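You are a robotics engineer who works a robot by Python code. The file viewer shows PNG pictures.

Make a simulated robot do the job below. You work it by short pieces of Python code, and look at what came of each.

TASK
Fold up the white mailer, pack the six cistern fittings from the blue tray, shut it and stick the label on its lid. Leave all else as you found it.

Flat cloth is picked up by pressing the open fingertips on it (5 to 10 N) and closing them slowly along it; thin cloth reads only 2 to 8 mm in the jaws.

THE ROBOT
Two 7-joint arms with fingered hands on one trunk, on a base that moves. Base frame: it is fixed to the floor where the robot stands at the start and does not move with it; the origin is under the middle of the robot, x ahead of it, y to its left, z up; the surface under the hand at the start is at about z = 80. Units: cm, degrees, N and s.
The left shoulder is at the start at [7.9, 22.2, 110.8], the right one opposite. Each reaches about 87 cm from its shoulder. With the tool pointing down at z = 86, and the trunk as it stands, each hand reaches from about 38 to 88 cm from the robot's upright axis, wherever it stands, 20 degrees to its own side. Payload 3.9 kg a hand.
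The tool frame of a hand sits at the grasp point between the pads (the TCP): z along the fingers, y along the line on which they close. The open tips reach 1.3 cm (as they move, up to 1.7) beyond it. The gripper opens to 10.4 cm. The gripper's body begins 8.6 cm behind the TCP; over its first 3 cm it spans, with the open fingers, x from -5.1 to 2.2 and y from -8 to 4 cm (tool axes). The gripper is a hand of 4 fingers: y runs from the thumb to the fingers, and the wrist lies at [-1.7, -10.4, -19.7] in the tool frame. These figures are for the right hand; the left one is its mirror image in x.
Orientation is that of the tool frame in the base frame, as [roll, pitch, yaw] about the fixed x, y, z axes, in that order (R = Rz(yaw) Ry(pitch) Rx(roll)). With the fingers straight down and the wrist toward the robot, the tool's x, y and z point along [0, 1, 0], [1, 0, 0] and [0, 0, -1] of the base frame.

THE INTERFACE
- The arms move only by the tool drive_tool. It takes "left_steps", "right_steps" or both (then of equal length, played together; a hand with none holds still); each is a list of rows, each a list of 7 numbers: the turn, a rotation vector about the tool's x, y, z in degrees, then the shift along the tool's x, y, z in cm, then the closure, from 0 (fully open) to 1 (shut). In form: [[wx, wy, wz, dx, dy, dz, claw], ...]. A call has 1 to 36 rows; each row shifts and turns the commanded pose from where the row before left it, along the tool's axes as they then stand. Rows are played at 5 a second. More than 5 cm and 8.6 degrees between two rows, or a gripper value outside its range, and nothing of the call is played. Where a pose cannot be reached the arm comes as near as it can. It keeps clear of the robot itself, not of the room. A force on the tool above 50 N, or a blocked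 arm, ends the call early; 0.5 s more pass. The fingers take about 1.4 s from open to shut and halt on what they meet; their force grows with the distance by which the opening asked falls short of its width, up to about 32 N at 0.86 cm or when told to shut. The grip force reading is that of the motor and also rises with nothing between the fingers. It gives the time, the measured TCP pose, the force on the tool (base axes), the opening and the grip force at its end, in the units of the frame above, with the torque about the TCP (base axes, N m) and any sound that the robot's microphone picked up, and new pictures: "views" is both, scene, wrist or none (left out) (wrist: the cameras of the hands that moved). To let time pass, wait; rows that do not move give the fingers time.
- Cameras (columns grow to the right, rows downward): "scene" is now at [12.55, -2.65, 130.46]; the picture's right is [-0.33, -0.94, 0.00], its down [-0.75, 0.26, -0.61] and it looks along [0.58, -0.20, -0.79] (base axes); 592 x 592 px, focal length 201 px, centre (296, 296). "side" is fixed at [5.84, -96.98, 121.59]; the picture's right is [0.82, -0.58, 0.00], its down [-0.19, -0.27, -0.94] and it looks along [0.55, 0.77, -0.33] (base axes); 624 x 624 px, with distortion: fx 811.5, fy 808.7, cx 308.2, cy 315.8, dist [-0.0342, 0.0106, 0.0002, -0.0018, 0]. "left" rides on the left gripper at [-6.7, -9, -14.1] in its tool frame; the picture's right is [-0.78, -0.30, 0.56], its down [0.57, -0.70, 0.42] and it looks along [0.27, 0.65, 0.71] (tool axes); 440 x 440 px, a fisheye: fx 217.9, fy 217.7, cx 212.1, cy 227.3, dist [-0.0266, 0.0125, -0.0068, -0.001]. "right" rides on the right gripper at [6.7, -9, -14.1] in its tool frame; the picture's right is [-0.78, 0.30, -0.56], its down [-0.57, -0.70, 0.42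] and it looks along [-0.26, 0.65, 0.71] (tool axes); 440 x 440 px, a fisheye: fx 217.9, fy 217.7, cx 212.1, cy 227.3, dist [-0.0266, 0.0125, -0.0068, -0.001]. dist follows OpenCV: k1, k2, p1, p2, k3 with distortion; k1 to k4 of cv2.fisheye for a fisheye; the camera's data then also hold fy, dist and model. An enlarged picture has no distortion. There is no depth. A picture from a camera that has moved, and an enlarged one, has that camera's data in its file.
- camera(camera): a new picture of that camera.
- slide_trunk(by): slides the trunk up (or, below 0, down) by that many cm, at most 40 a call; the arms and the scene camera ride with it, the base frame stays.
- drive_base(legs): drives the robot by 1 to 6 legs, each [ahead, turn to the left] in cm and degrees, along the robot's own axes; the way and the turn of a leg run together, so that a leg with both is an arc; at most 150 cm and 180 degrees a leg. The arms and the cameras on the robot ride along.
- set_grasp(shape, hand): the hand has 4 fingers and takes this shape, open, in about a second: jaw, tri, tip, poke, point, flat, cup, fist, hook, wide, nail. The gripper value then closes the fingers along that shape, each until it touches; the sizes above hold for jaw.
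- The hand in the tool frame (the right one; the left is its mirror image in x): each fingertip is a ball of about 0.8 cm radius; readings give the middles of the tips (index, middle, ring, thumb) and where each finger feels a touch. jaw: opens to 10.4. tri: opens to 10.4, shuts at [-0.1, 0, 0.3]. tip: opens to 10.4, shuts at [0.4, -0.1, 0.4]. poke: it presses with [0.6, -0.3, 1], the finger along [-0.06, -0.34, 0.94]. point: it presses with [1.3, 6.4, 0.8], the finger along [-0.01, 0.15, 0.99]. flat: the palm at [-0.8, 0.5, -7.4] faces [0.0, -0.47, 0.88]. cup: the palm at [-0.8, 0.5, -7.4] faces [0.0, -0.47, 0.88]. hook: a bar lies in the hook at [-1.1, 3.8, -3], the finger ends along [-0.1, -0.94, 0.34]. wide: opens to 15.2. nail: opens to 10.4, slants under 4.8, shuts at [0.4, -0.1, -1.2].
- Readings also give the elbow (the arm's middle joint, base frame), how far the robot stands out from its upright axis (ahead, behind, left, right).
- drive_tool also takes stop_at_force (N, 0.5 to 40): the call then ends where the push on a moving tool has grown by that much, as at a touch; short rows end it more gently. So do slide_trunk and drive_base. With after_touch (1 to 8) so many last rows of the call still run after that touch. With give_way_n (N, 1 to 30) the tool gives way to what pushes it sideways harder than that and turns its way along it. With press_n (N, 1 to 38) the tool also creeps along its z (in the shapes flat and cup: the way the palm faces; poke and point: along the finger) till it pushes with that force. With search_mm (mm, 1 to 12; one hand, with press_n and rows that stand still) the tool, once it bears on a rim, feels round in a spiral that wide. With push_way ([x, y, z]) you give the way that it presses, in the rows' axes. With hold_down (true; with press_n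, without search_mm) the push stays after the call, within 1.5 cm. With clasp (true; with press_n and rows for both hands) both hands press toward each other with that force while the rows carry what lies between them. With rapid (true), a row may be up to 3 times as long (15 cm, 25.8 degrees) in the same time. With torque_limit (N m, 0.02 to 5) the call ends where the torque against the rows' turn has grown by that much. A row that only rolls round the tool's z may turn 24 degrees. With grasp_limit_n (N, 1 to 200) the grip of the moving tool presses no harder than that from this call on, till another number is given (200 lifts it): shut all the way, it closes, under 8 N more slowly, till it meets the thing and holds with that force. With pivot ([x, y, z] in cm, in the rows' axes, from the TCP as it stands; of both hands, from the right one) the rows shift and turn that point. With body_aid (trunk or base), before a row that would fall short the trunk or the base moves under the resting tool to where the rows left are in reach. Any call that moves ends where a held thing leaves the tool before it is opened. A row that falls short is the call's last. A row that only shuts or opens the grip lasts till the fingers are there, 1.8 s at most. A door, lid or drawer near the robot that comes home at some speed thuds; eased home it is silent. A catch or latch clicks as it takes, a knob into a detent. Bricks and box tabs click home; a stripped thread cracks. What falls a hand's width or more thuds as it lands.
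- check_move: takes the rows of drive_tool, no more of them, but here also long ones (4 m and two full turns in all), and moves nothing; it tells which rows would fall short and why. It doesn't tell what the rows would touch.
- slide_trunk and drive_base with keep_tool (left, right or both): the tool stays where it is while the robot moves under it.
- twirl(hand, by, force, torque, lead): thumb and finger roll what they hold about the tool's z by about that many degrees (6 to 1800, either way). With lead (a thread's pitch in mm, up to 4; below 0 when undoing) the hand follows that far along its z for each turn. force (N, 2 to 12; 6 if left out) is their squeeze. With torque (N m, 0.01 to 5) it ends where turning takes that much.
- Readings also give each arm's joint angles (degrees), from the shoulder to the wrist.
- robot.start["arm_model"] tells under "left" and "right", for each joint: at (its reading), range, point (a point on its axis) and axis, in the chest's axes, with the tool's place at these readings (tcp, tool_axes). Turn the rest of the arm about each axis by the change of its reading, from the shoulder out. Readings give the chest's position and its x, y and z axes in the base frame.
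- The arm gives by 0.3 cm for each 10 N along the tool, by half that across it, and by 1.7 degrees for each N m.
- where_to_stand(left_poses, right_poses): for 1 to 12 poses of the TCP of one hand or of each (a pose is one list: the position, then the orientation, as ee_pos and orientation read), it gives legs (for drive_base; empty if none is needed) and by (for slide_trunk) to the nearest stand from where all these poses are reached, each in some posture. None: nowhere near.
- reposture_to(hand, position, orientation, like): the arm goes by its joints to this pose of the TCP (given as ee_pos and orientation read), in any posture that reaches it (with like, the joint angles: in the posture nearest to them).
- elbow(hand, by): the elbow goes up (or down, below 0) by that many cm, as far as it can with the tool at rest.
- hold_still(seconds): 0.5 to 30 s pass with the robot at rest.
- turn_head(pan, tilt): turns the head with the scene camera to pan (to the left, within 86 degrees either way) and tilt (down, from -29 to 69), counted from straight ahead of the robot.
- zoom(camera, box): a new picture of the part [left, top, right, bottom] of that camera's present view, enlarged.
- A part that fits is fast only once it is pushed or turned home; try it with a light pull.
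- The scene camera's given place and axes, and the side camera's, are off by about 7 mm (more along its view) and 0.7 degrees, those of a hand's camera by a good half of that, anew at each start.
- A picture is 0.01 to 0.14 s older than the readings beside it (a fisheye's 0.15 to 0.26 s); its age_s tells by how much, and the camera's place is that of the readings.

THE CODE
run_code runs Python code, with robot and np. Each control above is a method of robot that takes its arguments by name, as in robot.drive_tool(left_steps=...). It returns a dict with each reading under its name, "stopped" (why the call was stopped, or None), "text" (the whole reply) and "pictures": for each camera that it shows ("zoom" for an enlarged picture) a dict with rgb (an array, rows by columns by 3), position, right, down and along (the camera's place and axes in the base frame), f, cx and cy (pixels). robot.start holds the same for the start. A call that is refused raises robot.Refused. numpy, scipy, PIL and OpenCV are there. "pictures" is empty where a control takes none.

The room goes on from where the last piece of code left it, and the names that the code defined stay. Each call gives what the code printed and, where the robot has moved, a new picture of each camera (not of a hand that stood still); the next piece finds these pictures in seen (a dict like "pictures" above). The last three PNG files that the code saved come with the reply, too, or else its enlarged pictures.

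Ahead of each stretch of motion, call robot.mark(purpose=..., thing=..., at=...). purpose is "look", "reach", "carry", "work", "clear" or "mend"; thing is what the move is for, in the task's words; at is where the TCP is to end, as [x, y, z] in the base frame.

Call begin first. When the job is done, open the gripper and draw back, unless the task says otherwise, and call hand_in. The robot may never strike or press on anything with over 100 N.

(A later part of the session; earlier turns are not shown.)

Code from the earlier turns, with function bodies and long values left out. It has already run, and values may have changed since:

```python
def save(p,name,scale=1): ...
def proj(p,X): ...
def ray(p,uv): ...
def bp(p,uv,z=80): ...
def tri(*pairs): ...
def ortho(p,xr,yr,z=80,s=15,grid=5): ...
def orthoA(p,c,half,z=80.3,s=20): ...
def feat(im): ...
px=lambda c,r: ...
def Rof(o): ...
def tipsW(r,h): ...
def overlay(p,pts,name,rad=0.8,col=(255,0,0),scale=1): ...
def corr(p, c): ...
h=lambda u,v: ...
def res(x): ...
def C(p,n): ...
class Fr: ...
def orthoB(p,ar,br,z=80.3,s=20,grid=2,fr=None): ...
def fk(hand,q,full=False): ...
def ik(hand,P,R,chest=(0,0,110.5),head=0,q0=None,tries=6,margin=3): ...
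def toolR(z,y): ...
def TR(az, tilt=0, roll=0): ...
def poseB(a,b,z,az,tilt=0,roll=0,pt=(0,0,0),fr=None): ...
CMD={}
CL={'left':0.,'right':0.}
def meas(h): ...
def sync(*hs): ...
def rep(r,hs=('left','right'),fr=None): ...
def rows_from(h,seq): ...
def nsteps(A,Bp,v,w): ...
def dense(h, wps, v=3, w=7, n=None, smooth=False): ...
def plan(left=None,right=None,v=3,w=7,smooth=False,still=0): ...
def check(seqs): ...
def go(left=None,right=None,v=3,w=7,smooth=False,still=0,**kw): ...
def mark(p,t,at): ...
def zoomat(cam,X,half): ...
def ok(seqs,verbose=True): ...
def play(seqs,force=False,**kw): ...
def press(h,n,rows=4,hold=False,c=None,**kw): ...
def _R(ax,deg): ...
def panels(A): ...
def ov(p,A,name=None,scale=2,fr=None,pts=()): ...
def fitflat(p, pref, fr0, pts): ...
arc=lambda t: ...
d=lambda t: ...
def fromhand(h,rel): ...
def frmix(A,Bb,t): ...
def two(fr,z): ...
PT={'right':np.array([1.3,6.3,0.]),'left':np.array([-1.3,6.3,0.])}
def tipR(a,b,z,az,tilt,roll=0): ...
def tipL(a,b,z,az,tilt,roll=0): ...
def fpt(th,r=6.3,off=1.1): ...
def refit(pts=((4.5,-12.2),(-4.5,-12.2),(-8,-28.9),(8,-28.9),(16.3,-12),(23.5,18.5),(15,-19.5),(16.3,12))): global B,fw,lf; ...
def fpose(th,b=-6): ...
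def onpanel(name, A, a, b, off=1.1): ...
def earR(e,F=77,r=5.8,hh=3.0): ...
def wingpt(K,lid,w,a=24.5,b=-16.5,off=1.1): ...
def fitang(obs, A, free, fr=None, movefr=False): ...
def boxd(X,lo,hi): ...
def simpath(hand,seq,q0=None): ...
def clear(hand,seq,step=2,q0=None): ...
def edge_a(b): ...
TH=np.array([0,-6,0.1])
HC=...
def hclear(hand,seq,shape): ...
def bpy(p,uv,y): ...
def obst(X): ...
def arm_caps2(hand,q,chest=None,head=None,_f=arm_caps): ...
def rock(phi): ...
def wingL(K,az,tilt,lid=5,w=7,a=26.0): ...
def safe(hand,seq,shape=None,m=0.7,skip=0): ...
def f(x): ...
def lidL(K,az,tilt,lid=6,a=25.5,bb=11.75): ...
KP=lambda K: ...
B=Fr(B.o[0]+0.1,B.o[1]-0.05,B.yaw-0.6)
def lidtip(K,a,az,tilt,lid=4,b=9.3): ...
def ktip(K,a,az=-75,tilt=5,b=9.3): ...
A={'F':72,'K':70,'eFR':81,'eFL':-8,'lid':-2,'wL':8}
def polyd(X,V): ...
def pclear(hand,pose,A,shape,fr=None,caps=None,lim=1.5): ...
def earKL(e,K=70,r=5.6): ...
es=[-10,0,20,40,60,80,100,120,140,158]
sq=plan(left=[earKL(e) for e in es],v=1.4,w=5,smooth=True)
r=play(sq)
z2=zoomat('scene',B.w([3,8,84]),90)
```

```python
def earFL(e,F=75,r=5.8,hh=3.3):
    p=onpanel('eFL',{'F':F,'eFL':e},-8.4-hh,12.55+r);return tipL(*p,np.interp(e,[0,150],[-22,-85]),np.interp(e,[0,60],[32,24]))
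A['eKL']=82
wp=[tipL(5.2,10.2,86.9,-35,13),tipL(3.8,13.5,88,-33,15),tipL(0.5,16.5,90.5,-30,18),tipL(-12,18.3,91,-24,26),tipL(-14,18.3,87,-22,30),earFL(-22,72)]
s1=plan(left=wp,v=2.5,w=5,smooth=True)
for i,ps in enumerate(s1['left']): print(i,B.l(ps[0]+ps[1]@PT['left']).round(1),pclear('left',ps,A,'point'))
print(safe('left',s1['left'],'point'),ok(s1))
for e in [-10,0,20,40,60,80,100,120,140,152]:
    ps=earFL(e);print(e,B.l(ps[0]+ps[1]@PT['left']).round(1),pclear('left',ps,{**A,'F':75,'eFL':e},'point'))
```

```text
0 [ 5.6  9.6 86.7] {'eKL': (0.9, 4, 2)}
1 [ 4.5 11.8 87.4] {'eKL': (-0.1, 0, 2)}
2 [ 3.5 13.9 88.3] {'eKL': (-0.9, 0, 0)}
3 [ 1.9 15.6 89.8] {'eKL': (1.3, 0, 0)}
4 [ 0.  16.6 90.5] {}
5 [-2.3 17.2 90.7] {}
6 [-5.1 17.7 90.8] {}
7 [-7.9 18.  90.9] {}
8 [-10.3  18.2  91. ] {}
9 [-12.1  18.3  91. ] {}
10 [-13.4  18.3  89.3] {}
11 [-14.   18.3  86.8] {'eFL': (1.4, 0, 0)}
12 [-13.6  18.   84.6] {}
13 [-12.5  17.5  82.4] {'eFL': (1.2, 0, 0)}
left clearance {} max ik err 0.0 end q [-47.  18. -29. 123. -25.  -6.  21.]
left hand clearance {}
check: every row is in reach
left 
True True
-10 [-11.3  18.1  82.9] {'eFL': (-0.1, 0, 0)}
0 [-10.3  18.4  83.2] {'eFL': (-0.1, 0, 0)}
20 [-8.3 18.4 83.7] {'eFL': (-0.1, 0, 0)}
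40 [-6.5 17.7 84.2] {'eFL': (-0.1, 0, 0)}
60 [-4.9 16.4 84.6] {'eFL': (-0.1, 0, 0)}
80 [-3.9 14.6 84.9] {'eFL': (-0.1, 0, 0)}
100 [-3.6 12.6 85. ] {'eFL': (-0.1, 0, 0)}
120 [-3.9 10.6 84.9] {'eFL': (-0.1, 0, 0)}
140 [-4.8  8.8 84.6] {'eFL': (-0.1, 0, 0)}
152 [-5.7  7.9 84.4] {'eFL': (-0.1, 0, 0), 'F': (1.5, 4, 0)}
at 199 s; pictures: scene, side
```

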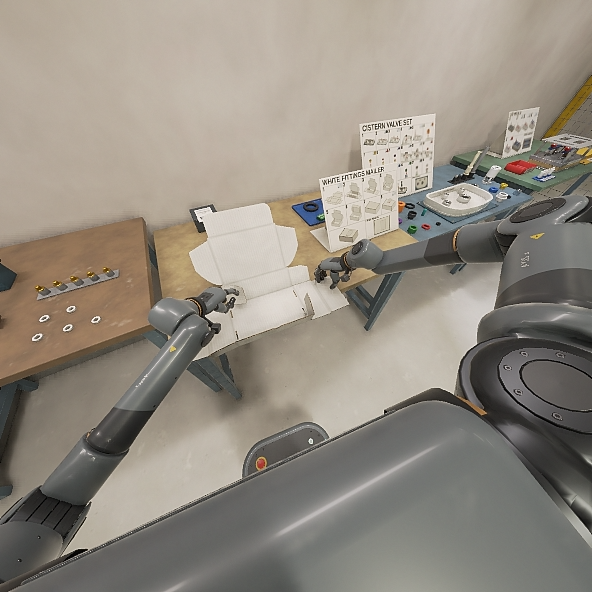

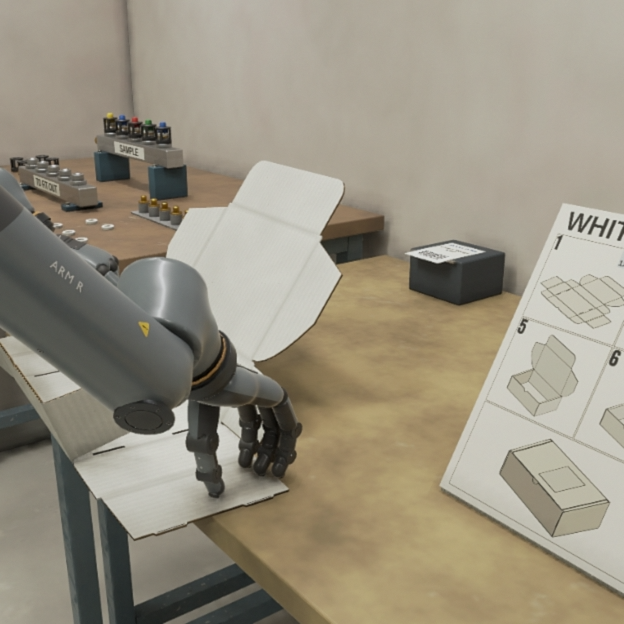

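```python
def earFL(e,F=75,r=5.8,hh=3.5):
    p=onpanel('eFL',{'F':F,'eFL':e},-8.4-hh,12.55+r);return tipL(*p,np.interp(e,[0,150],[-28,-85]),np.interp(e,[0,60],[26,22]))
wp=[tipL(5.0,10.4,86.9,-35,13),tipL(3.6,14,87.6,-33,15),tipL(0.5,16.8,90.3,-30,18),tipL(-12,18.3,90.8,-28,23),tipL(-14,18.3,87,-28,25),earFL(-20,72)]
s1=plan(left=wp,v=2.5,w=5,smooth=True)
g=safe('left',s1['left'],'point') and ok(s1)
if g:
    mark('reach','front-left ear of the mailer',s1['left'][-1][0])
    r=play(s1)
    es=[-8,0,20,40,60,80,100,120,140,152]
    for e in es:
        ps=earFL(e);print(e,pclear('left',ps,{**A,'F':75,'eFL':e},'point'))
    s2=plan(left=[earFL(e,np.interp(e,[0,40,120,152],[73,77,75,72])) for e in es],v=1.4,w=5,smooth=True)
    if not r['stopped'] and safe('left',s2['left'],'point') and ok(s2):
        mark('work','front-left ear of the mailer',s2['left'][-1][0])
        r=play(s2)
A['eFL']=152
z2=zoomat('scene',B.w([0,6,84]),90); ov(z2,A,'b.png',1.5)
```

```text
left clearance {} max ik err 0.0 end q [-39.  35. -32. 128. -21. -15.  31.]
left hand clearance {}
check: every row is in reach
left 
t 202.5 stopped: None
  left B [-16.87  21.66  80.07] ori [154.1, 0.0, 57.8] F(B) [-0.09 -0.11 -0.1 ] w 0.0 gf 0.0 q [-37  42 -32 126 -34 -14  49]
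  * right_still pressing with 28
  * right_touch [[1.37, 3.01, 1.14], [-1.18, 2.44, 1.23], None, [0.37, -3.11, 1.18]]
  * left joints allow a turn about the tool's z of [320.0, -40.0]
    left off by [-0.13  0.23  0.19] 0.4 deg
-8 {'eFL': (-0.1, 0, 0)}
0 {'eFL': (-0.1, 0, 0)}
20 {'eFL': (-0.1, 0, 0)}
40 {'eFL': (-0.2, 0, 0)}
60 {'eFL': (-0.2, 0, 0)}
80 {'eFL': (-0.1, 0, 0)}
100 {'eFL': (-0.1, 0, 0)}
120 {'eFL': (-0.2, 0, 0)}
140 {'eFL': (-0.2, 0, 0)}
152 {'eFL': (-0.1, 0, 0)}
left clearance {'table': (7.4, 'wrist', 14), 'brown': (7.5, 'wrist', 14)} max ik err 0.0 end q [ 52.  64. -92.  97. -12.  27.  65.]
left hand clearance {'table': (3.5, 0, 5)}
check: every row is in reach
left 
t 206.8 stopped: None
  left B [-5.34 14.15 82.42] ori [158.1, 0.0, 0.8] F(B) [ 1.1   0.07 -0.2 ] w 9.61 gf 0.0 q [ 57  65 -98  98  -4  26  58]
  * left_touch [[-1.78, 6.88, 0.56], None, None, None]
  * right_still pressing with 28
  * right_touch [[1.38, 3.02, 1.23], [-1.16, 2.51, 1.22], None, [0.43, -3.1, 1.2]]
  * left joints allow a turn about the tool's z of [270.0, -190.0]
    left off by [-0.16  0.27  0.06] 0.4 deg
at 207 s; pictures: scene, left, side, b.png
```

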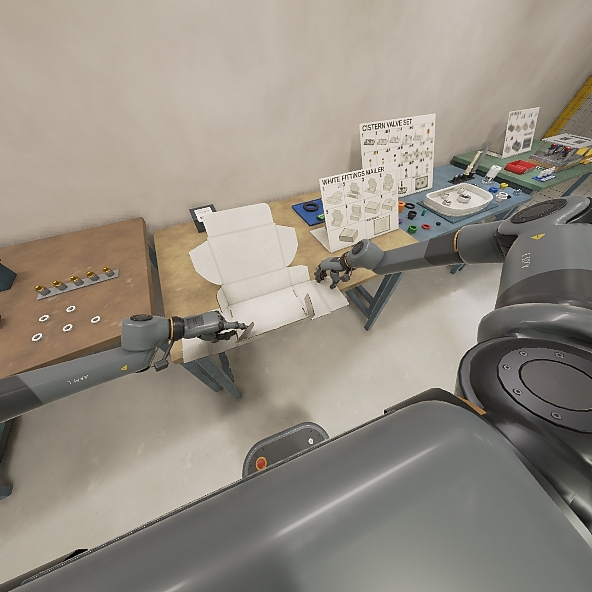

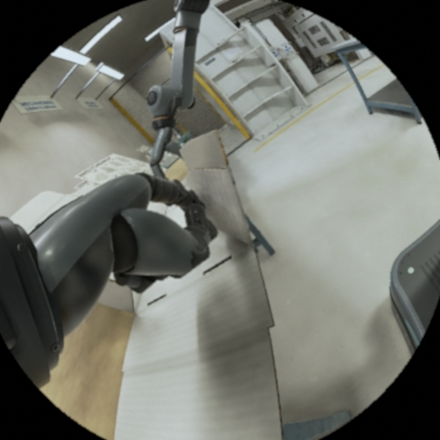

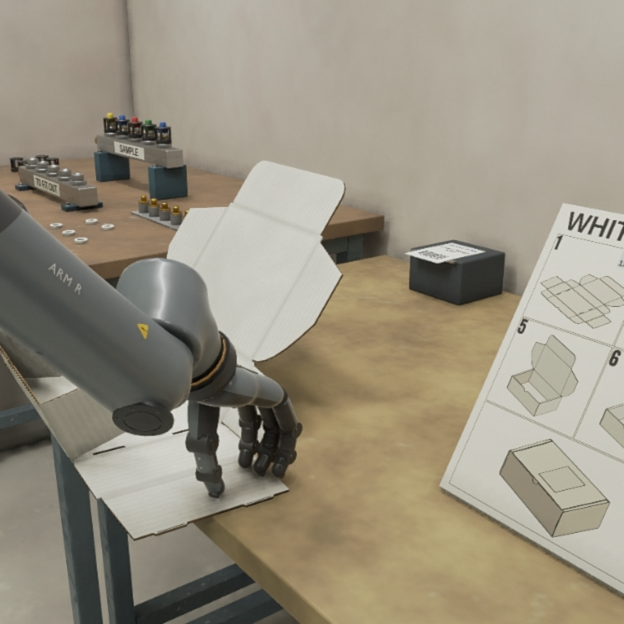

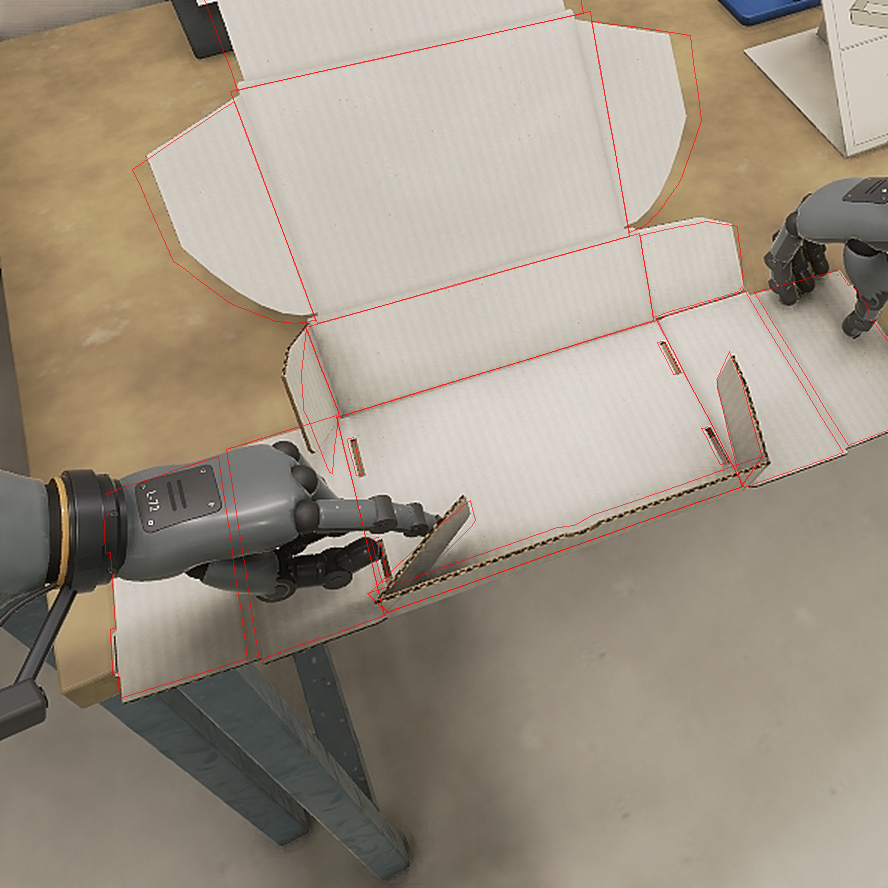

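```python
z2=zoomat('scene',B.w([0,12,84]),50); save(z2,'a.png',1.5)
z1=zoomat('side',B.w([15,0,98]),190); 
A.update(K=59,eKL=66,F=67,eFL=142)
ov(z1,A,'c.png',1.5);ov(z2,A,'b.png',1.5)
```

```text
at 207 s; pictures: a.png, c.png, b.png
```

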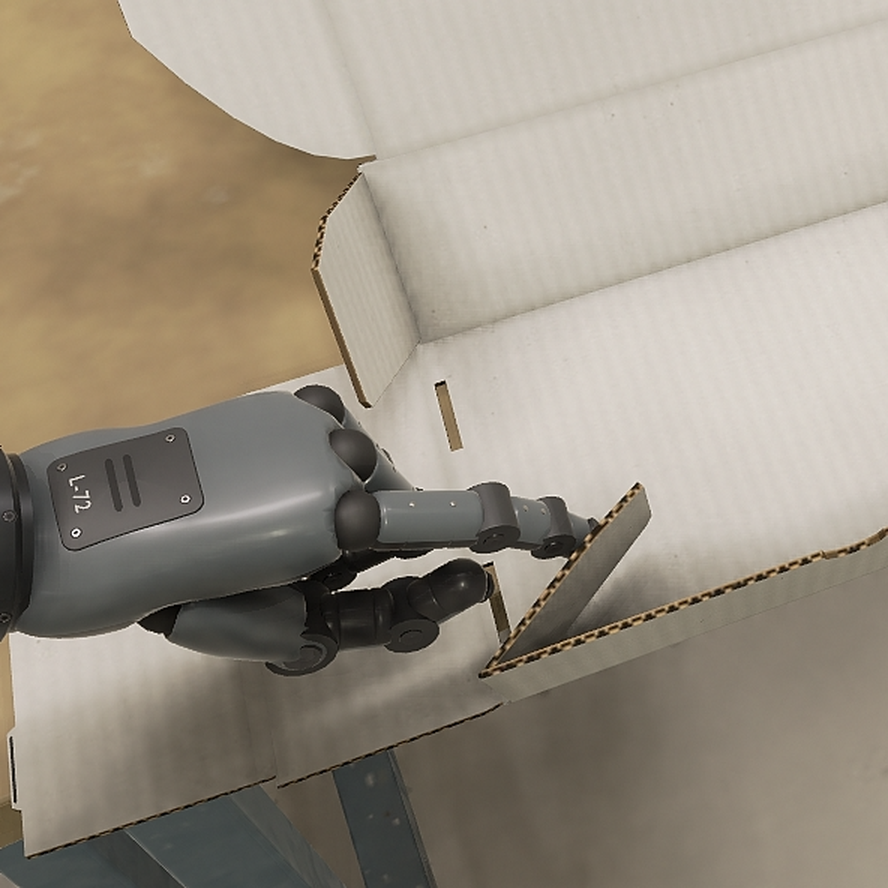

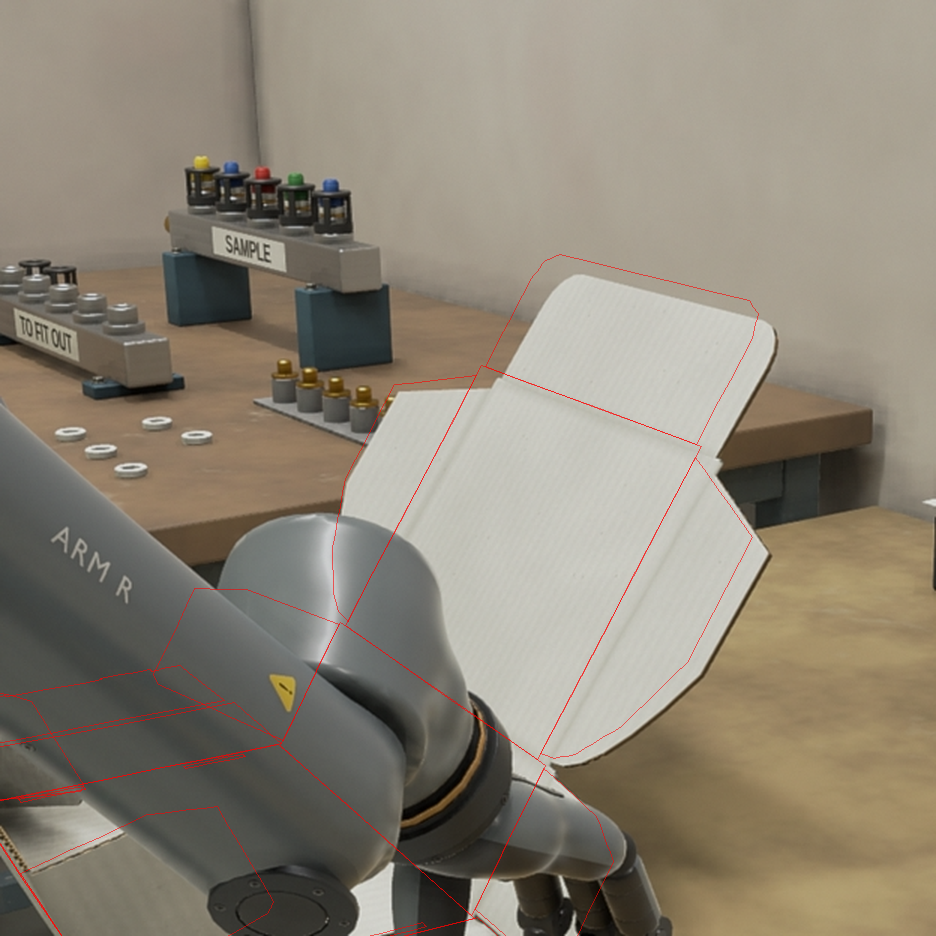

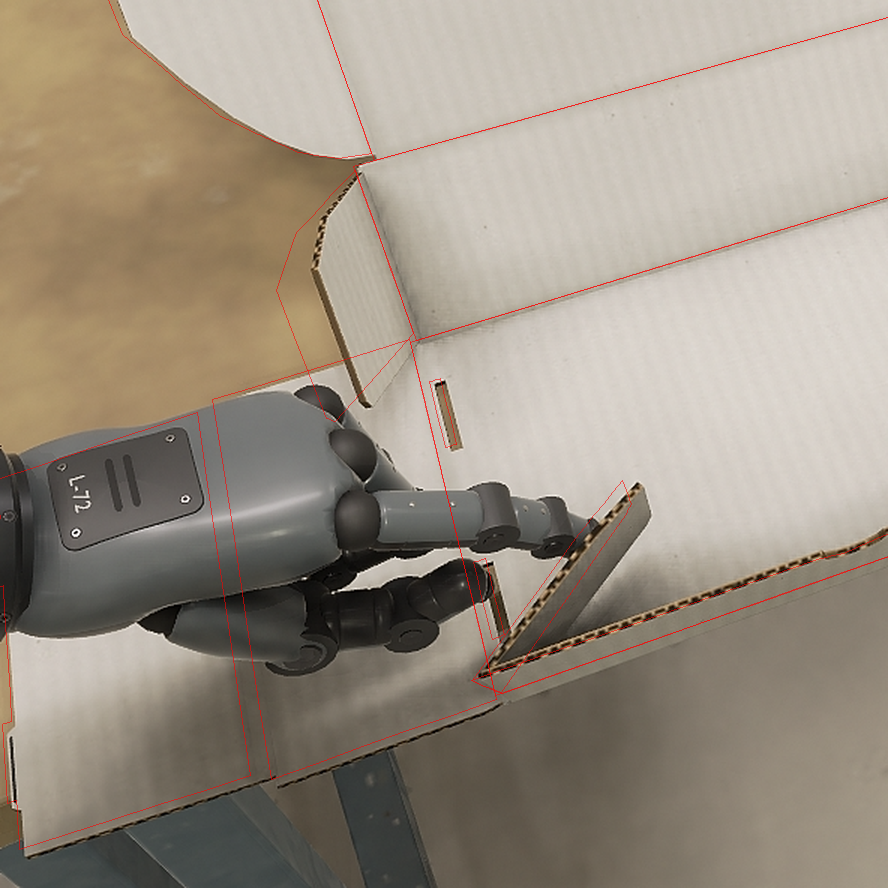

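```python
A.update(K=57,eKL=75,F=69,eFL=79)
HC['jaw']=[((1.2,5.9,0.3),(1.2,6.4,-2.5),0.9),((1.2,6.4,-2.5),(1.15,5.5,-5.4),1.1),((1.15,5.5,-5.4),(1.1,2.7,-9),1.15),
           ((-3.5,6,0),(-3.45,6.4,-2.8),0.9),((-3.45,6.4,-2.8),(-3.4,5.5,-5.4),1.1),((-3.4,5.5,-5.4),(-3.3,3,-8.5),1.15),
           ((0,-6,0.1),(0,-5.8,-3),1.0),((0,-5.8,-3),(0,-3.5,-9),1.4),((-3,2,-9),(-2.5,-4,-12),2.2),((0.6,2,-9),(0,-4,-11),2.2),((-1.1,6,0.4),(-1.1,6.4,-2.5),0.9)]
def jawcaps(c):
    # rough finger capsules at closure c
    out=[]
    def mv(p):
        p=np.array(p,float)
        if p[2]<=-8.4: return p
        w=np.interp(p[2],[-9,-5.4,-2.5,0.4],[0,0.3,0.62,1]);p[1]-=np.sign(p[1])*5.15*c*w;return p
    return [(mv(a),mv(b),r) for a,b,r in HC['jaw']]
hold=poseB(2.6,5.3,82.0,-75,1)
up_=poseB(2.0,7.5,92.5,-76,4)
wp=[tipL(-4.4,10.6,85.3,-82,21),tipL(-3.4,13.8,87.3,-80,18),tipL(-1.5,12,91,-78,12),up_]
s1=plan(left=wp,v=2.5,w=5,smooth=True)
for i,ps in enumerate(s1['left']): print(i,B.l(ps[0]+ps[1]@PT['left']).round(1),pclear('left',ps,A,'point'))
print(pclear('left',up_,A,'jaw'),pclear('left',hold,A,'jaw',caps=jawcaps(.45),lim=3))
g=safe('left',s1['left'],'point') and ok(s1);print(g)
if g:
    mark('reach','floor of the mailer, to hold it down',hold[0])
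    r=play(s1)
    r=robot.set_grasp(shape='jaw',hand='left');rep(r,('left',));CL['left']=0;sync('left')
    s2=plan(left=[(*poseB(2.5,5.6,88,-75,1),0.45),(*hold,0.45)],v=2.5,w=5,smooth=True)
    for i,ps in enumerate(s2['left']): print(i,pclear('left',ps,A,'jaw',caps=jawcaps(ps[2])))
    if safe('left',s2['left']) and ok(s2):
        r=play(s2)
        r=press('left',22,rows=4,hold=True)
```

```text
0 [-4.7 10.  85.1] {'eFL': (-1.2, 4, 0)}
1 [-4.  12.2 85.9] {'eFL': (-1.1, 0, 3)}
2 [-3.4 13.8 87.3] {'eFL': (-1.1, 0, 0)}
3 [-2.5 13.2 89.2] {'eFL': (-0.0, 0, 0)}
4 [-1.6 12.1 90.9] {}
5 [-0.8 10.8 91.7] {}
6 [ 0.   9.  92.3] {}
7 [ 0.8  6.7 92.7] {}
8 [ 1.5  4.1 93. ] {}
9 [ 2.3  1.1 92.9] {}
{} {'base': (0.4, 10, 0), 'K': (1.1, 3, 0)}
left clearance {'brown': (7.8, 'wrist', 0)} max ik err 0.0 end q [  99.   52. -123.   94.  -12.   19.  104.]
left hand clearance {'table': (4.0, 0, 0)}
check: every row is in reach
left 
True
t 209.3 stopped: None
  left B [ 1.95  7.69 92.62] ori [176.0, 0.3, 10.0] F(B) [0.46 0.63 0.6 ] w 9.61 gf 0.1 q [  98   52 -121   93  -15   21  105]
  * right_still pressing with 28
  * right_touch [[1.4, 3.02, 1.19], [-1.1, 2.38, 1.2], None, [0.43, -3.09, 1.21]]
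  * left joints allow a turn about the tool's z of [360.0, -100.0]
    left off by [-0.05  0.19  0.12] 0.4 deg
t 210.2 stopped: None
  left B [ 1.97  7.71 92.57] ori [175.9, 0.3, 9.9] F(B) [-0.31  0.18 -0.2 ] w 9.11 gf 0.0 q [  98   52 -121   93  -15   20  105]
  * right_still pressing with 28
  * right_touch [[1.4, 2.99, 1.22], [-1.15, 2.5, 1.23], None, [0.39, -3.15, 1.2]]
0 {}
1 {}
2 {}
3 {}
4 {}
5 {'base': (0.4, 10, 0), 'K': (1.1, 3, 0)}
left clearance {} max ik err 0.0 end q [  87.   39. -121.   80.  -14.   16.  103.]
check: every row is in reach
left 
t 212.1 stopped: None
  left B [ 2.64  5.3  82.11] ori [179.1, -0.3, 11.1] F(B) [-0.39 -0.13  0.2 ] w 5.69 gf 0.1 q [  87   38 -121   80  -14   16  102]
  * right_still pressing with 28
  * right_touch [[1.38, 2.97, 1.18], [-1.25, 2.53, 1.19], None, [0.42, -3.06, 1.2]]
  * left joints allow a turn about the tool's z of [70.0, -190.0]
    left off by [ 0.04 -0.    0.11] 0.3 deg
t 213.3 stopped: None
  left B [ 2.68  5.15 81.5 ] ori [179.6, -0.4, 11.3] F(B) [-1.22  0.32 19.6 ] w 5.78 gf 0.0 q [  86   37 -122   78  -13   16  102]
  * left_mean force [-0.75, 0.34, 12.81]
  * left_still pressing with 22
  * left_touch [[-1.53, 3.76, 1.28], [0.93, 3.54, 1.32], None, [-0.42, -4.36, 1.2]]
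  * right_mean force [1.71, 1.17, 26.72]
  * right_still pressing with 28
  * right_touch [[1.4, 3.06, 1.21], [-1.06, 2.6, 1.13], None, [0.41, -3.08, 1.28]]
  * left joints allow a turn about the tool's z of [70.0, -180.0]
at 213 s; pictures: scene, left, side
```

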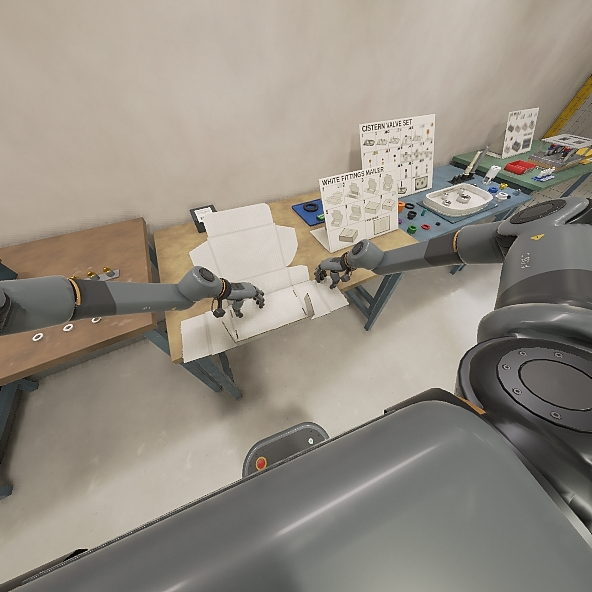

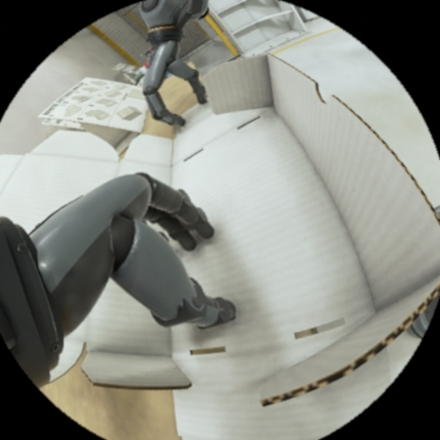

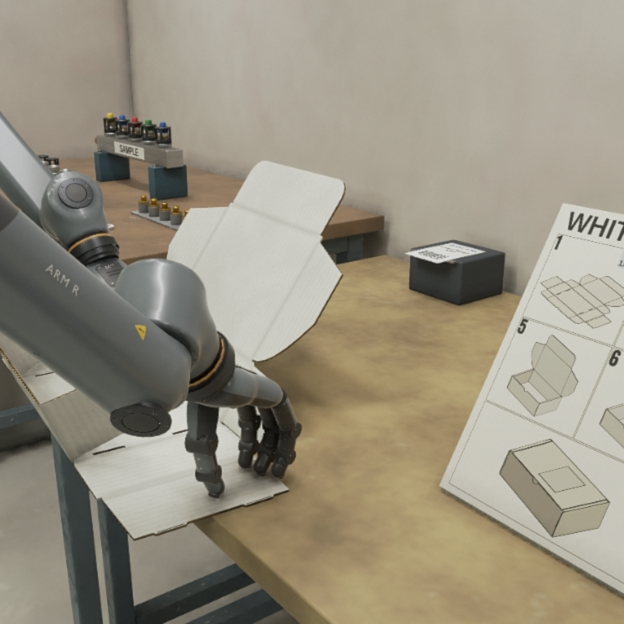

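```python
IT=np.array([1.2,5.9,0.3])
def tipJ(a,b,z,az,tilt,roll=0): return poseB(a,b,z,az,tilt,roll,pt=IT)
def earKR(e,K,az,tilt,h=4.6,r=5.7):
    AA={**A,'K':K,'eKR':e}
    for off in np.arange(0.95,5,0.1):
        ps=tipJ(*onpanel('eKR',AA,8.4+h,-12.55-r,off),az,tilt)
        c=pclear('right',ps,AA,'jaw')
        if c.get('eKR',(1,))[0]>=-0.12: break
    return ps,c,off
es=[0,20,40,60,80,100,120,140,152]
Ks=[58,62,64,64,63,62,60,58,57]
path=[]
for e,K in zip(es,Ks):
    ps,c,off=earKR(e,K,np.interp(e,[0,60,152],[35,48,38]),np.interp(e,[0,60,152],[0,8,12]),h=np.interp(e,[0,80,152],[4.8,4.2,3.6]));path.append((*ps,0))
    print(e,round(off,1),B.l(ps[0]+ps[1]@IT).round(1),B.l(ps[0]+ps[1]@TH).round(1),c)
P0,R0=meas('right')
wp=[(P0+[0,0,0.5],R0,0.6),(P0+[0,0,1.2],R0,0.55),(*tipJ(11.5,-23.3,84.6,28,0),0.1),(*tipJ(14.8,-21.5,84.6,32,0),0),(*tipJ(14.8,-19,84.4,35,0),0)]
s1=plan(right=wp,v=2,w=5,smooth=True)
for i,ps in enumerate(s1['right']): print(i,B.l(ps[0]).round(1),round(ps[2],2),pclear('right',ps,A,'jaw',caps=jawcaps(ps[2])))
full=plan(right=wp+path,v=1.6,w=5,smooth=True)
print(safe('right',full['right'],'jaw'),ok(full))
```

```text
0 2.7 [ 13.2 -18.2  82.9] [  4.1 -26.1  83.1] {'eKR': (-0.1, 1, 4), 'wR': (1.5, 2, 0)}
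20 2.4 [ 10.8 -18.7  84.2] [  2.4 -27.2  83.9] {'eKR': (-0.1, 1, 2)}
40 2.1 [  8.5 -18.2  85.2] [  0.7 -27.3  84.3] {'eKR': (-0.1, 1, 1)}
60 1.8 [  6.7 -16.9  85.9] [ -0.4 -26.5  84.5] {'eKR': (-0.1, 1, 0)}
80 1.4 [  5.5 -14.9  86.4] [ -1.8 -24.2  84.8] {'eKR': (-0.1, 1, 0)}
100 1.0 [  5.2 -12.5  86.5] [ -2.5 -21.5  84.7] {'eKR': (-0.1, 0, 0)}
120 1.0 [  5.6 -10.5  86.3] [ -2.3 -19.2  84.3] {'eKR': (-0.1, 0, 0)}
140 1.0 [ 6.6 -8.8 85.7] [ -1.7 -17.1  83.5] {'eKR': (-0.1, 0, 0), 'K': (1.0, 3, 0)}
152 1.3 [ 7.2 -8.1 85.3] [ -1.3 -16.2  83. ] {'eKR': (-0.1, 10, 0), 'K': (0.5, 3, 0), 'eFR': (1.2, 7, 0)}
0 [  3.8 -25.5  83.1] 0.5 {'inR': (1.4, 10, 0)}
1 [  4.7 -26.2  84.1] 0.35 {}
2 [  6.  -27.   84.8] 0.2 {}
3 [  7.4 -27.   84.9] 0.08 {}
4 [  9.5 -26.4  84.9] 0.04 {}
5 [ 10.5 -25.3  84.9] 0.0 {}
6 [ 10.7 -23.4  84.7] 0.0 {'wR': (1.0, 2, 0)}
right clearance {} max ik err 0.0 end q [ 59.  76. -96.  98. -17.   2.  97.]
right hand clearance {'table': (1.6, 10, 0)}
check: every row is in reach
right 
True True
at 213 s; pictures: scene, side
```

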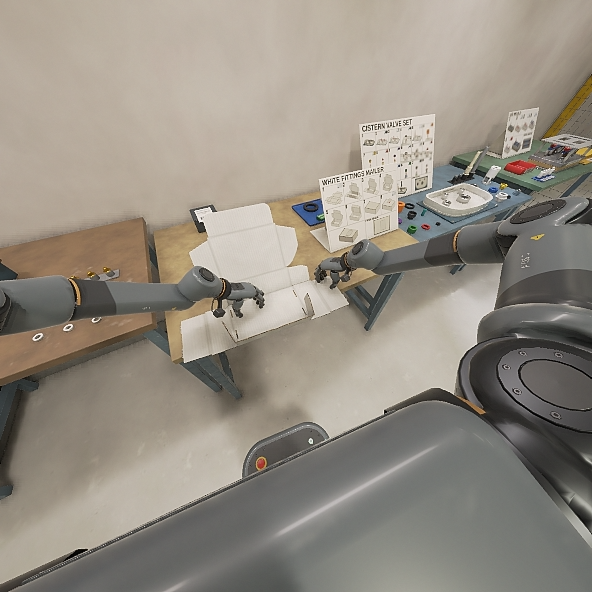

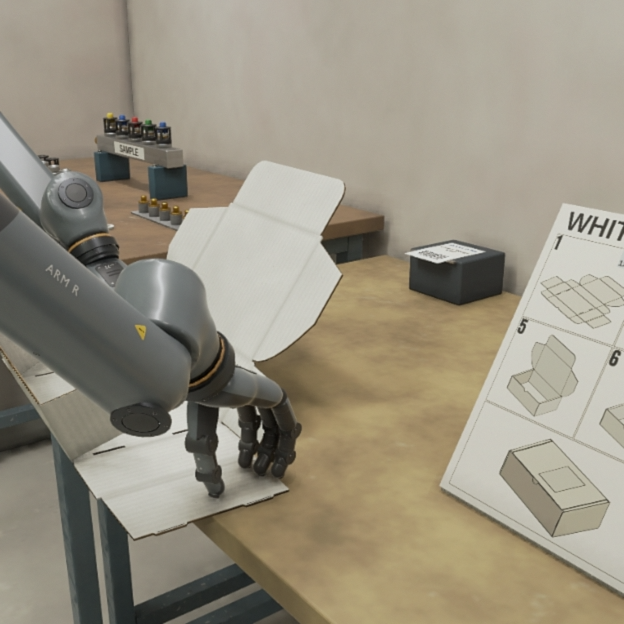

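```python
mark('reach','back-right ear of the mailer',wp[-1][0])
r=robot.drive_tool(right_steps=[[0,0,0,0,0,-d,0.6] for d in (0.3,0.35,0.45,0.7)]);rep(r,('right',));sync('right');CL['right']=0.6
s1=plan(right=wp[2:],v=2,w=5,smooth=True)
print([pclear('right',ps,A,'jaw',caps=jawcaps(ps[2]),lim=.8) for ps in s1['right']])
r=play(s1)
if not r['stopped']:
    path[-1]=(*earKR(152,57,35,12,h=3.7)[0],0)
    s2=plan(right=path,v=1.3,w=5,smooth=True)
    if safe('right',s2['right']):
        mark('work','back-right ear of the mailer',s2['right'][-1][0])
        r=play(s2)
A['eKR']=150
z2=zoomat('scene',B.w([3,-8,84]),70); ov(z2,A,'b.png',1.5)
```

```text
t 214.8 stopped: stopped in row 4 (right hand): the held thing left the tool; the commanded pose is now the measured one
  right B [  3.17 -25.69  81.65] ori [-179.2, -0.1, 111.2] F(B) [-0.89 -0.16 -0.5 ] w 4.27 gf 0.0 q [  72   78 -116   87  -25   10  120]
  * left_still pressing with 22
  * left_touch [[-1.5, 3.71, 1.25], [1.07, 3.45, 1.36], None, [-0.36, -4.59, 1.28]]
  * right joints allow a turn about the tool's z of [20.0, -100.0]
  * stopped in row 4 (right hand) the held thing left the tool; the commanded pose is now the measured one
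[{}, {}, {}, {}, {}, {}, {}]
t 217.4 stopped: None
  right B [ 10.83 -23.41  84.39] ori [179.8, 0.0, 120.9] F(B) [-0.6  -0.04  0.4 ] w 9.77 gf 0.0 q [  73   66 -110   68  -21   25  112]
  * left_still pressing with 22
  * left_touch [[-1.51, 3.7, 1.21], [1.1, 3.44, 1.21], None, [-0.37, -4.55, 1.19]]
  * right joints allow a turn about the tool's z of [30.0, -50.0]
    right off by [ 0.18 -0.04 -0.31] 0.3 deg
right clearance {} max ik err 0.0 end q [ 60.  76. -98. 101. -16.  -3.  99.]
t 221.1 stopped: None
  right B [  3.37 -12.53  84.25] ori [167.7, -0.3, 121.3] F(B) [-0.21  0.09  0.3 ] w 9.77 gf 0.0 q [ 58  76 -96 100 -17  -2  99]
  * left_still pressing with 22
  * left_touch [[-1.48, 3.65, 1.17], [1.11, 3.41, 1.17], None, [-0.47, -4.67, 1.17]]
  * right_touch [None, [-0.66, 6.34, 1.33], None, None]
  * right joints allow a turn about the tool's z of [150.0, -360.0]
    right off by [ 0.14 -0.15 -0.18] 0.4 deg
at 221 s; pictures: scene, right, side, b.png
```

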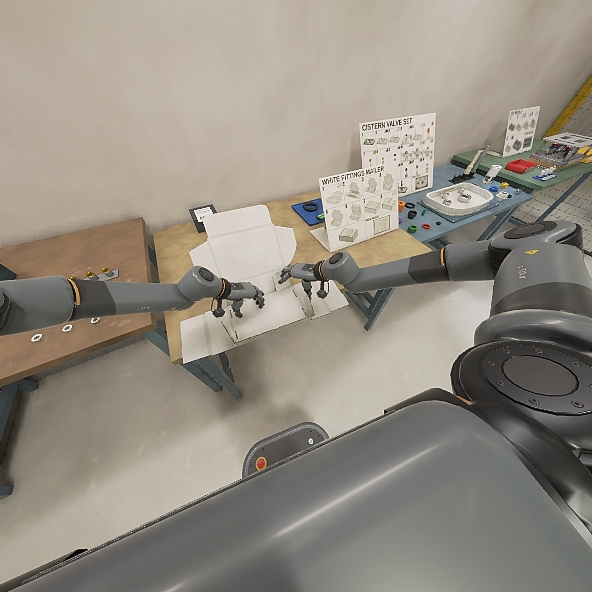

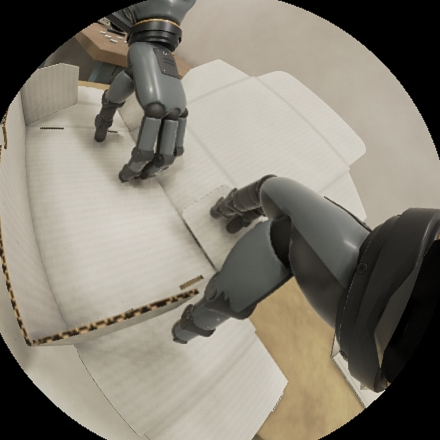

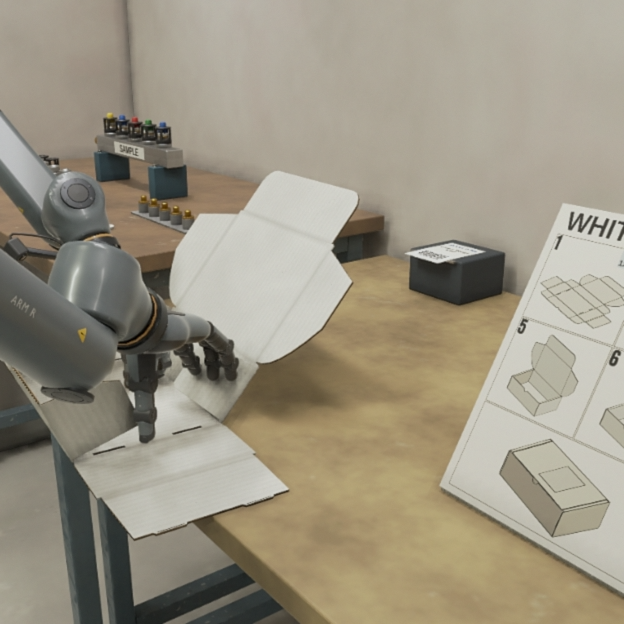

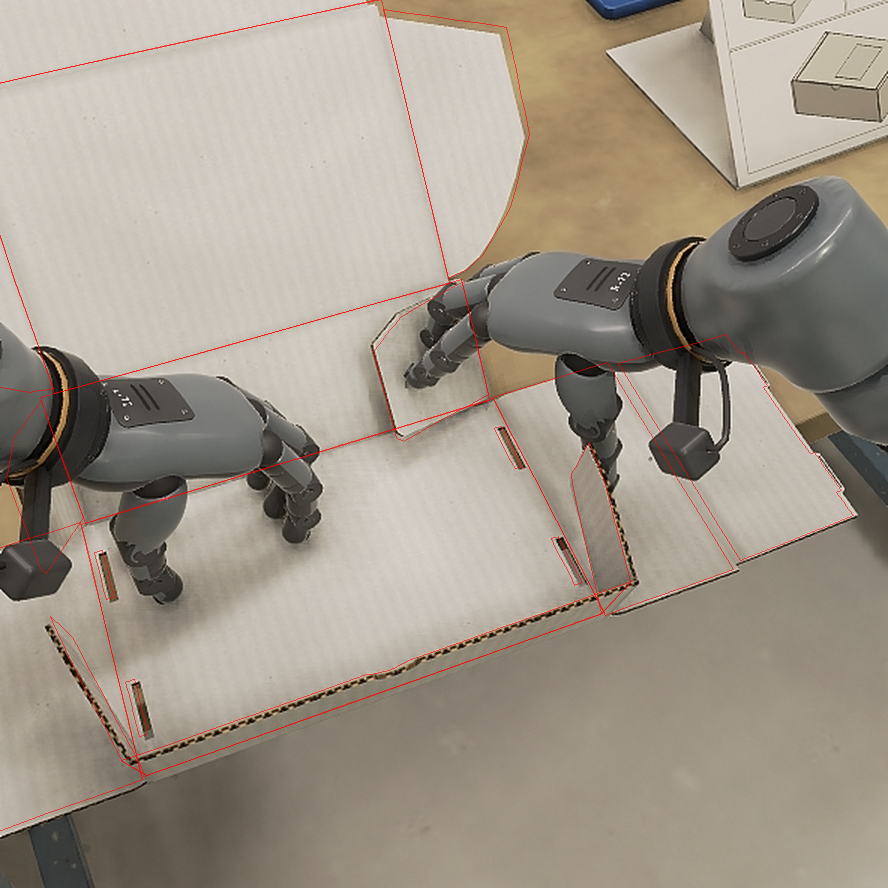

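```python
A.update(K=54,eKR=80)
wp=[(*tipJ(6.3,-8.6,88.5,48,10),0),(*tipJ(5.6,-8.0,91.4,66,8),0),(*poseB(6.0,-13.2,90.6,84,5),0),(*poseB(6.2,-13.1,87.0,88,4),0.3)]
s1=plan(right=wp,v=2,w=6,smooth=True)
for i,ps in enumerate(s1['right']): print(i,B.l(ps[0]).round(1),round(ps[2],2),pclear('right',ps,A,'jaw',caps=jawcaps(ps[2])))
if safe('right',s1['right'],'jaw') and ok(s1):
    mark('reach','back-right ear, to right the back wall',wp[-1][0])
    r=play(s1)
z2=zoomat('scene',B.w([3,-8,84]),70); ov(z2,A,'b.png',1.5)
```

```text
0 [  3.2 -13.1  86. ] 0.0 {'eKR': (-0.0, 3, 0)}
1 [  3.3 -13.7  87.3] 0.0 {'eKR': (0.2, 3, 0)}
2 [  3.3 -13.8  88.5] 0.0 {'eKR': (1.1, 3, 0)}
3 [  3.6 -13.9  89.7] 0.0 {}
4 [  4.  -13.9  90.6] 0.0 {}
5 [  4.4 -13.8  90.9] 0.0 {}
6 [  5.  -13.7  90.8] 0.0 {}
7 [  5.6 -13.4  90.7] 0.0 {}
8 [  6.  -13.2  90.6] 0.0 {}
9 [  6.1 -13.1  89.4] 0.15 {}
10 [  6.2 -13.1  87. ] 0.3 {}
right clearance {} max ik err 0.0 end q [  73.   57. -104.   61.  -22.   58.   75.]
right hand clearance {'table': (3.7, 6, 0)}
check: every row is in reach
right 
t 223.8 stopped: None
  right B [  6.25 -13.22  86.74] ori [176.0, 0.2, 174.1] F(B) [-0.76 -0.55  0.8 ] w 7.62 gf 0.3 q [  73   57 -103   60  -22   58   74]
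  * left_still pressing with 22
  * left_touch [[-1.45, 3.75, 1.21], [1.1, 3.44, 1.22], None, [-0.43, -4.63, 1.2]]
  * right joints allow a turn about the tool's z of [70.0, -50.0]
    right off by [ 0.05 -0.12 -0.26] 0.2 deg
at 224 s; pictures: scene, right, side, b.png
```

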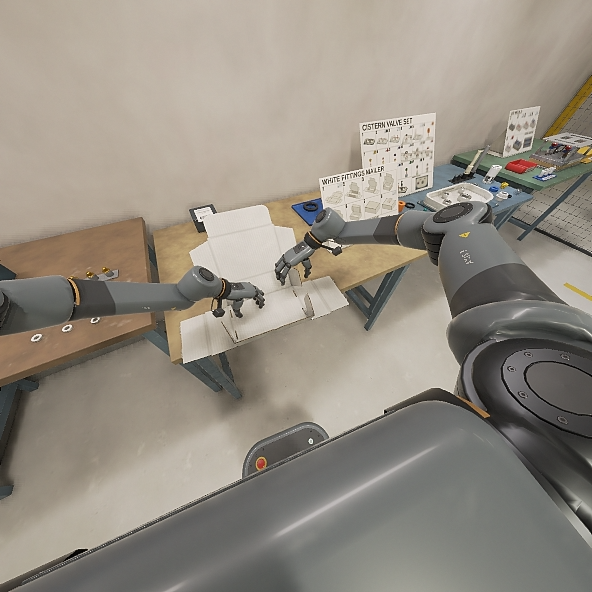

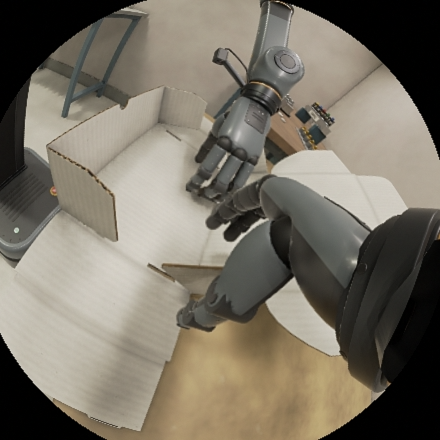

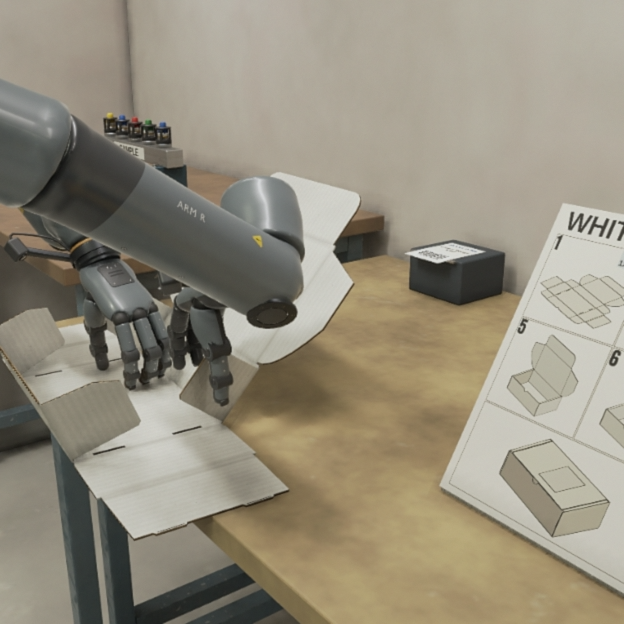

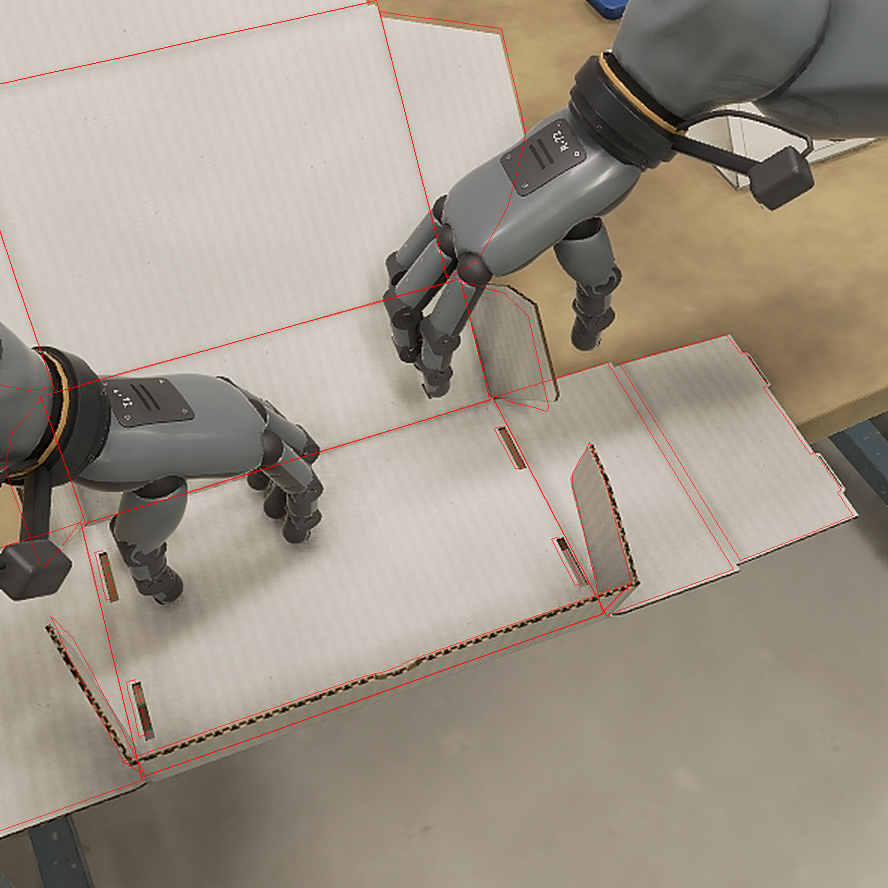

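```python
def arcK(d,b=-12.9):
    t=np.radians(107.3+d);return poseB(8.4+7.07*np.cos(t),b,80.25+7.07*np.sin(t)+0.2,88,4)
mark('work','back wall of the mailer, by its ear',arcK(30)[0])
r=go(right=[(*arcK(0,-13.1),1.0)],still=1,grasp_limit_n=8)
r=go(right=[(*arcK(d),1.0) for d in (10,20,30)],v=0.8,smooth=True)
z1=zoomat('side',B.w([8,-3,92]),190);A.update(K=82,eKR=87);ov(z1,A,'b.png',1.5)
```

```text
t 228.1 stopped: None
  right B [  6.52 -13.39  86.93] ori [175.9, 0.3, 174.2] F(B) [-0.37  0.98  0.3 ] w 0.94 gf 7.7 q [  73   57 -103   60  -22   58   74]
  * left_still pressing with 22
  * left_touch [[-1.48, 3.76, 1.19], [1.06, 3.41, 1.24], None, [-0.49, -4.56, 1.13]]
  * right_touch [[0.67, 0.07, 0.3], None, [-3.13, 0.44, 0.11], [0.22, -0.15, 0.13]]
  * right joints allow a turn about the tool's z of [70.0, -50.0]
    right off by [ 0.22 -0.29 -0.27] 0.3 deg
t 229.5 stopped: None
  right B [  3.48 -12.97  85.01] ori [175.9, 0.4, 174.1] F(B) [0.65 0.84 2.8 ] w 0.57 gf 8.1 q [  70   61 -103   69  -24   53   74]
  * left_still pressing with 22
  * left_touch [[-1.45, 3.75, 1.11], [1.12, 3.4, 1.17], None, [-0.51, -4.69, 1.12]]
  * right_touch [[0.73, 0.15, 0.31], [-1.21, 0.25, 0.3], [-3.16, 0.38, -0.02], [0.14, 0.01, 0.2]]
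  * right joints allow a turn about the tool's z of [240.0, -360.0]
    right off by [ 0.28 -0.07 -0.23] 0.4 deg
at 230 s; pictures: scene, right, side, b.png
```

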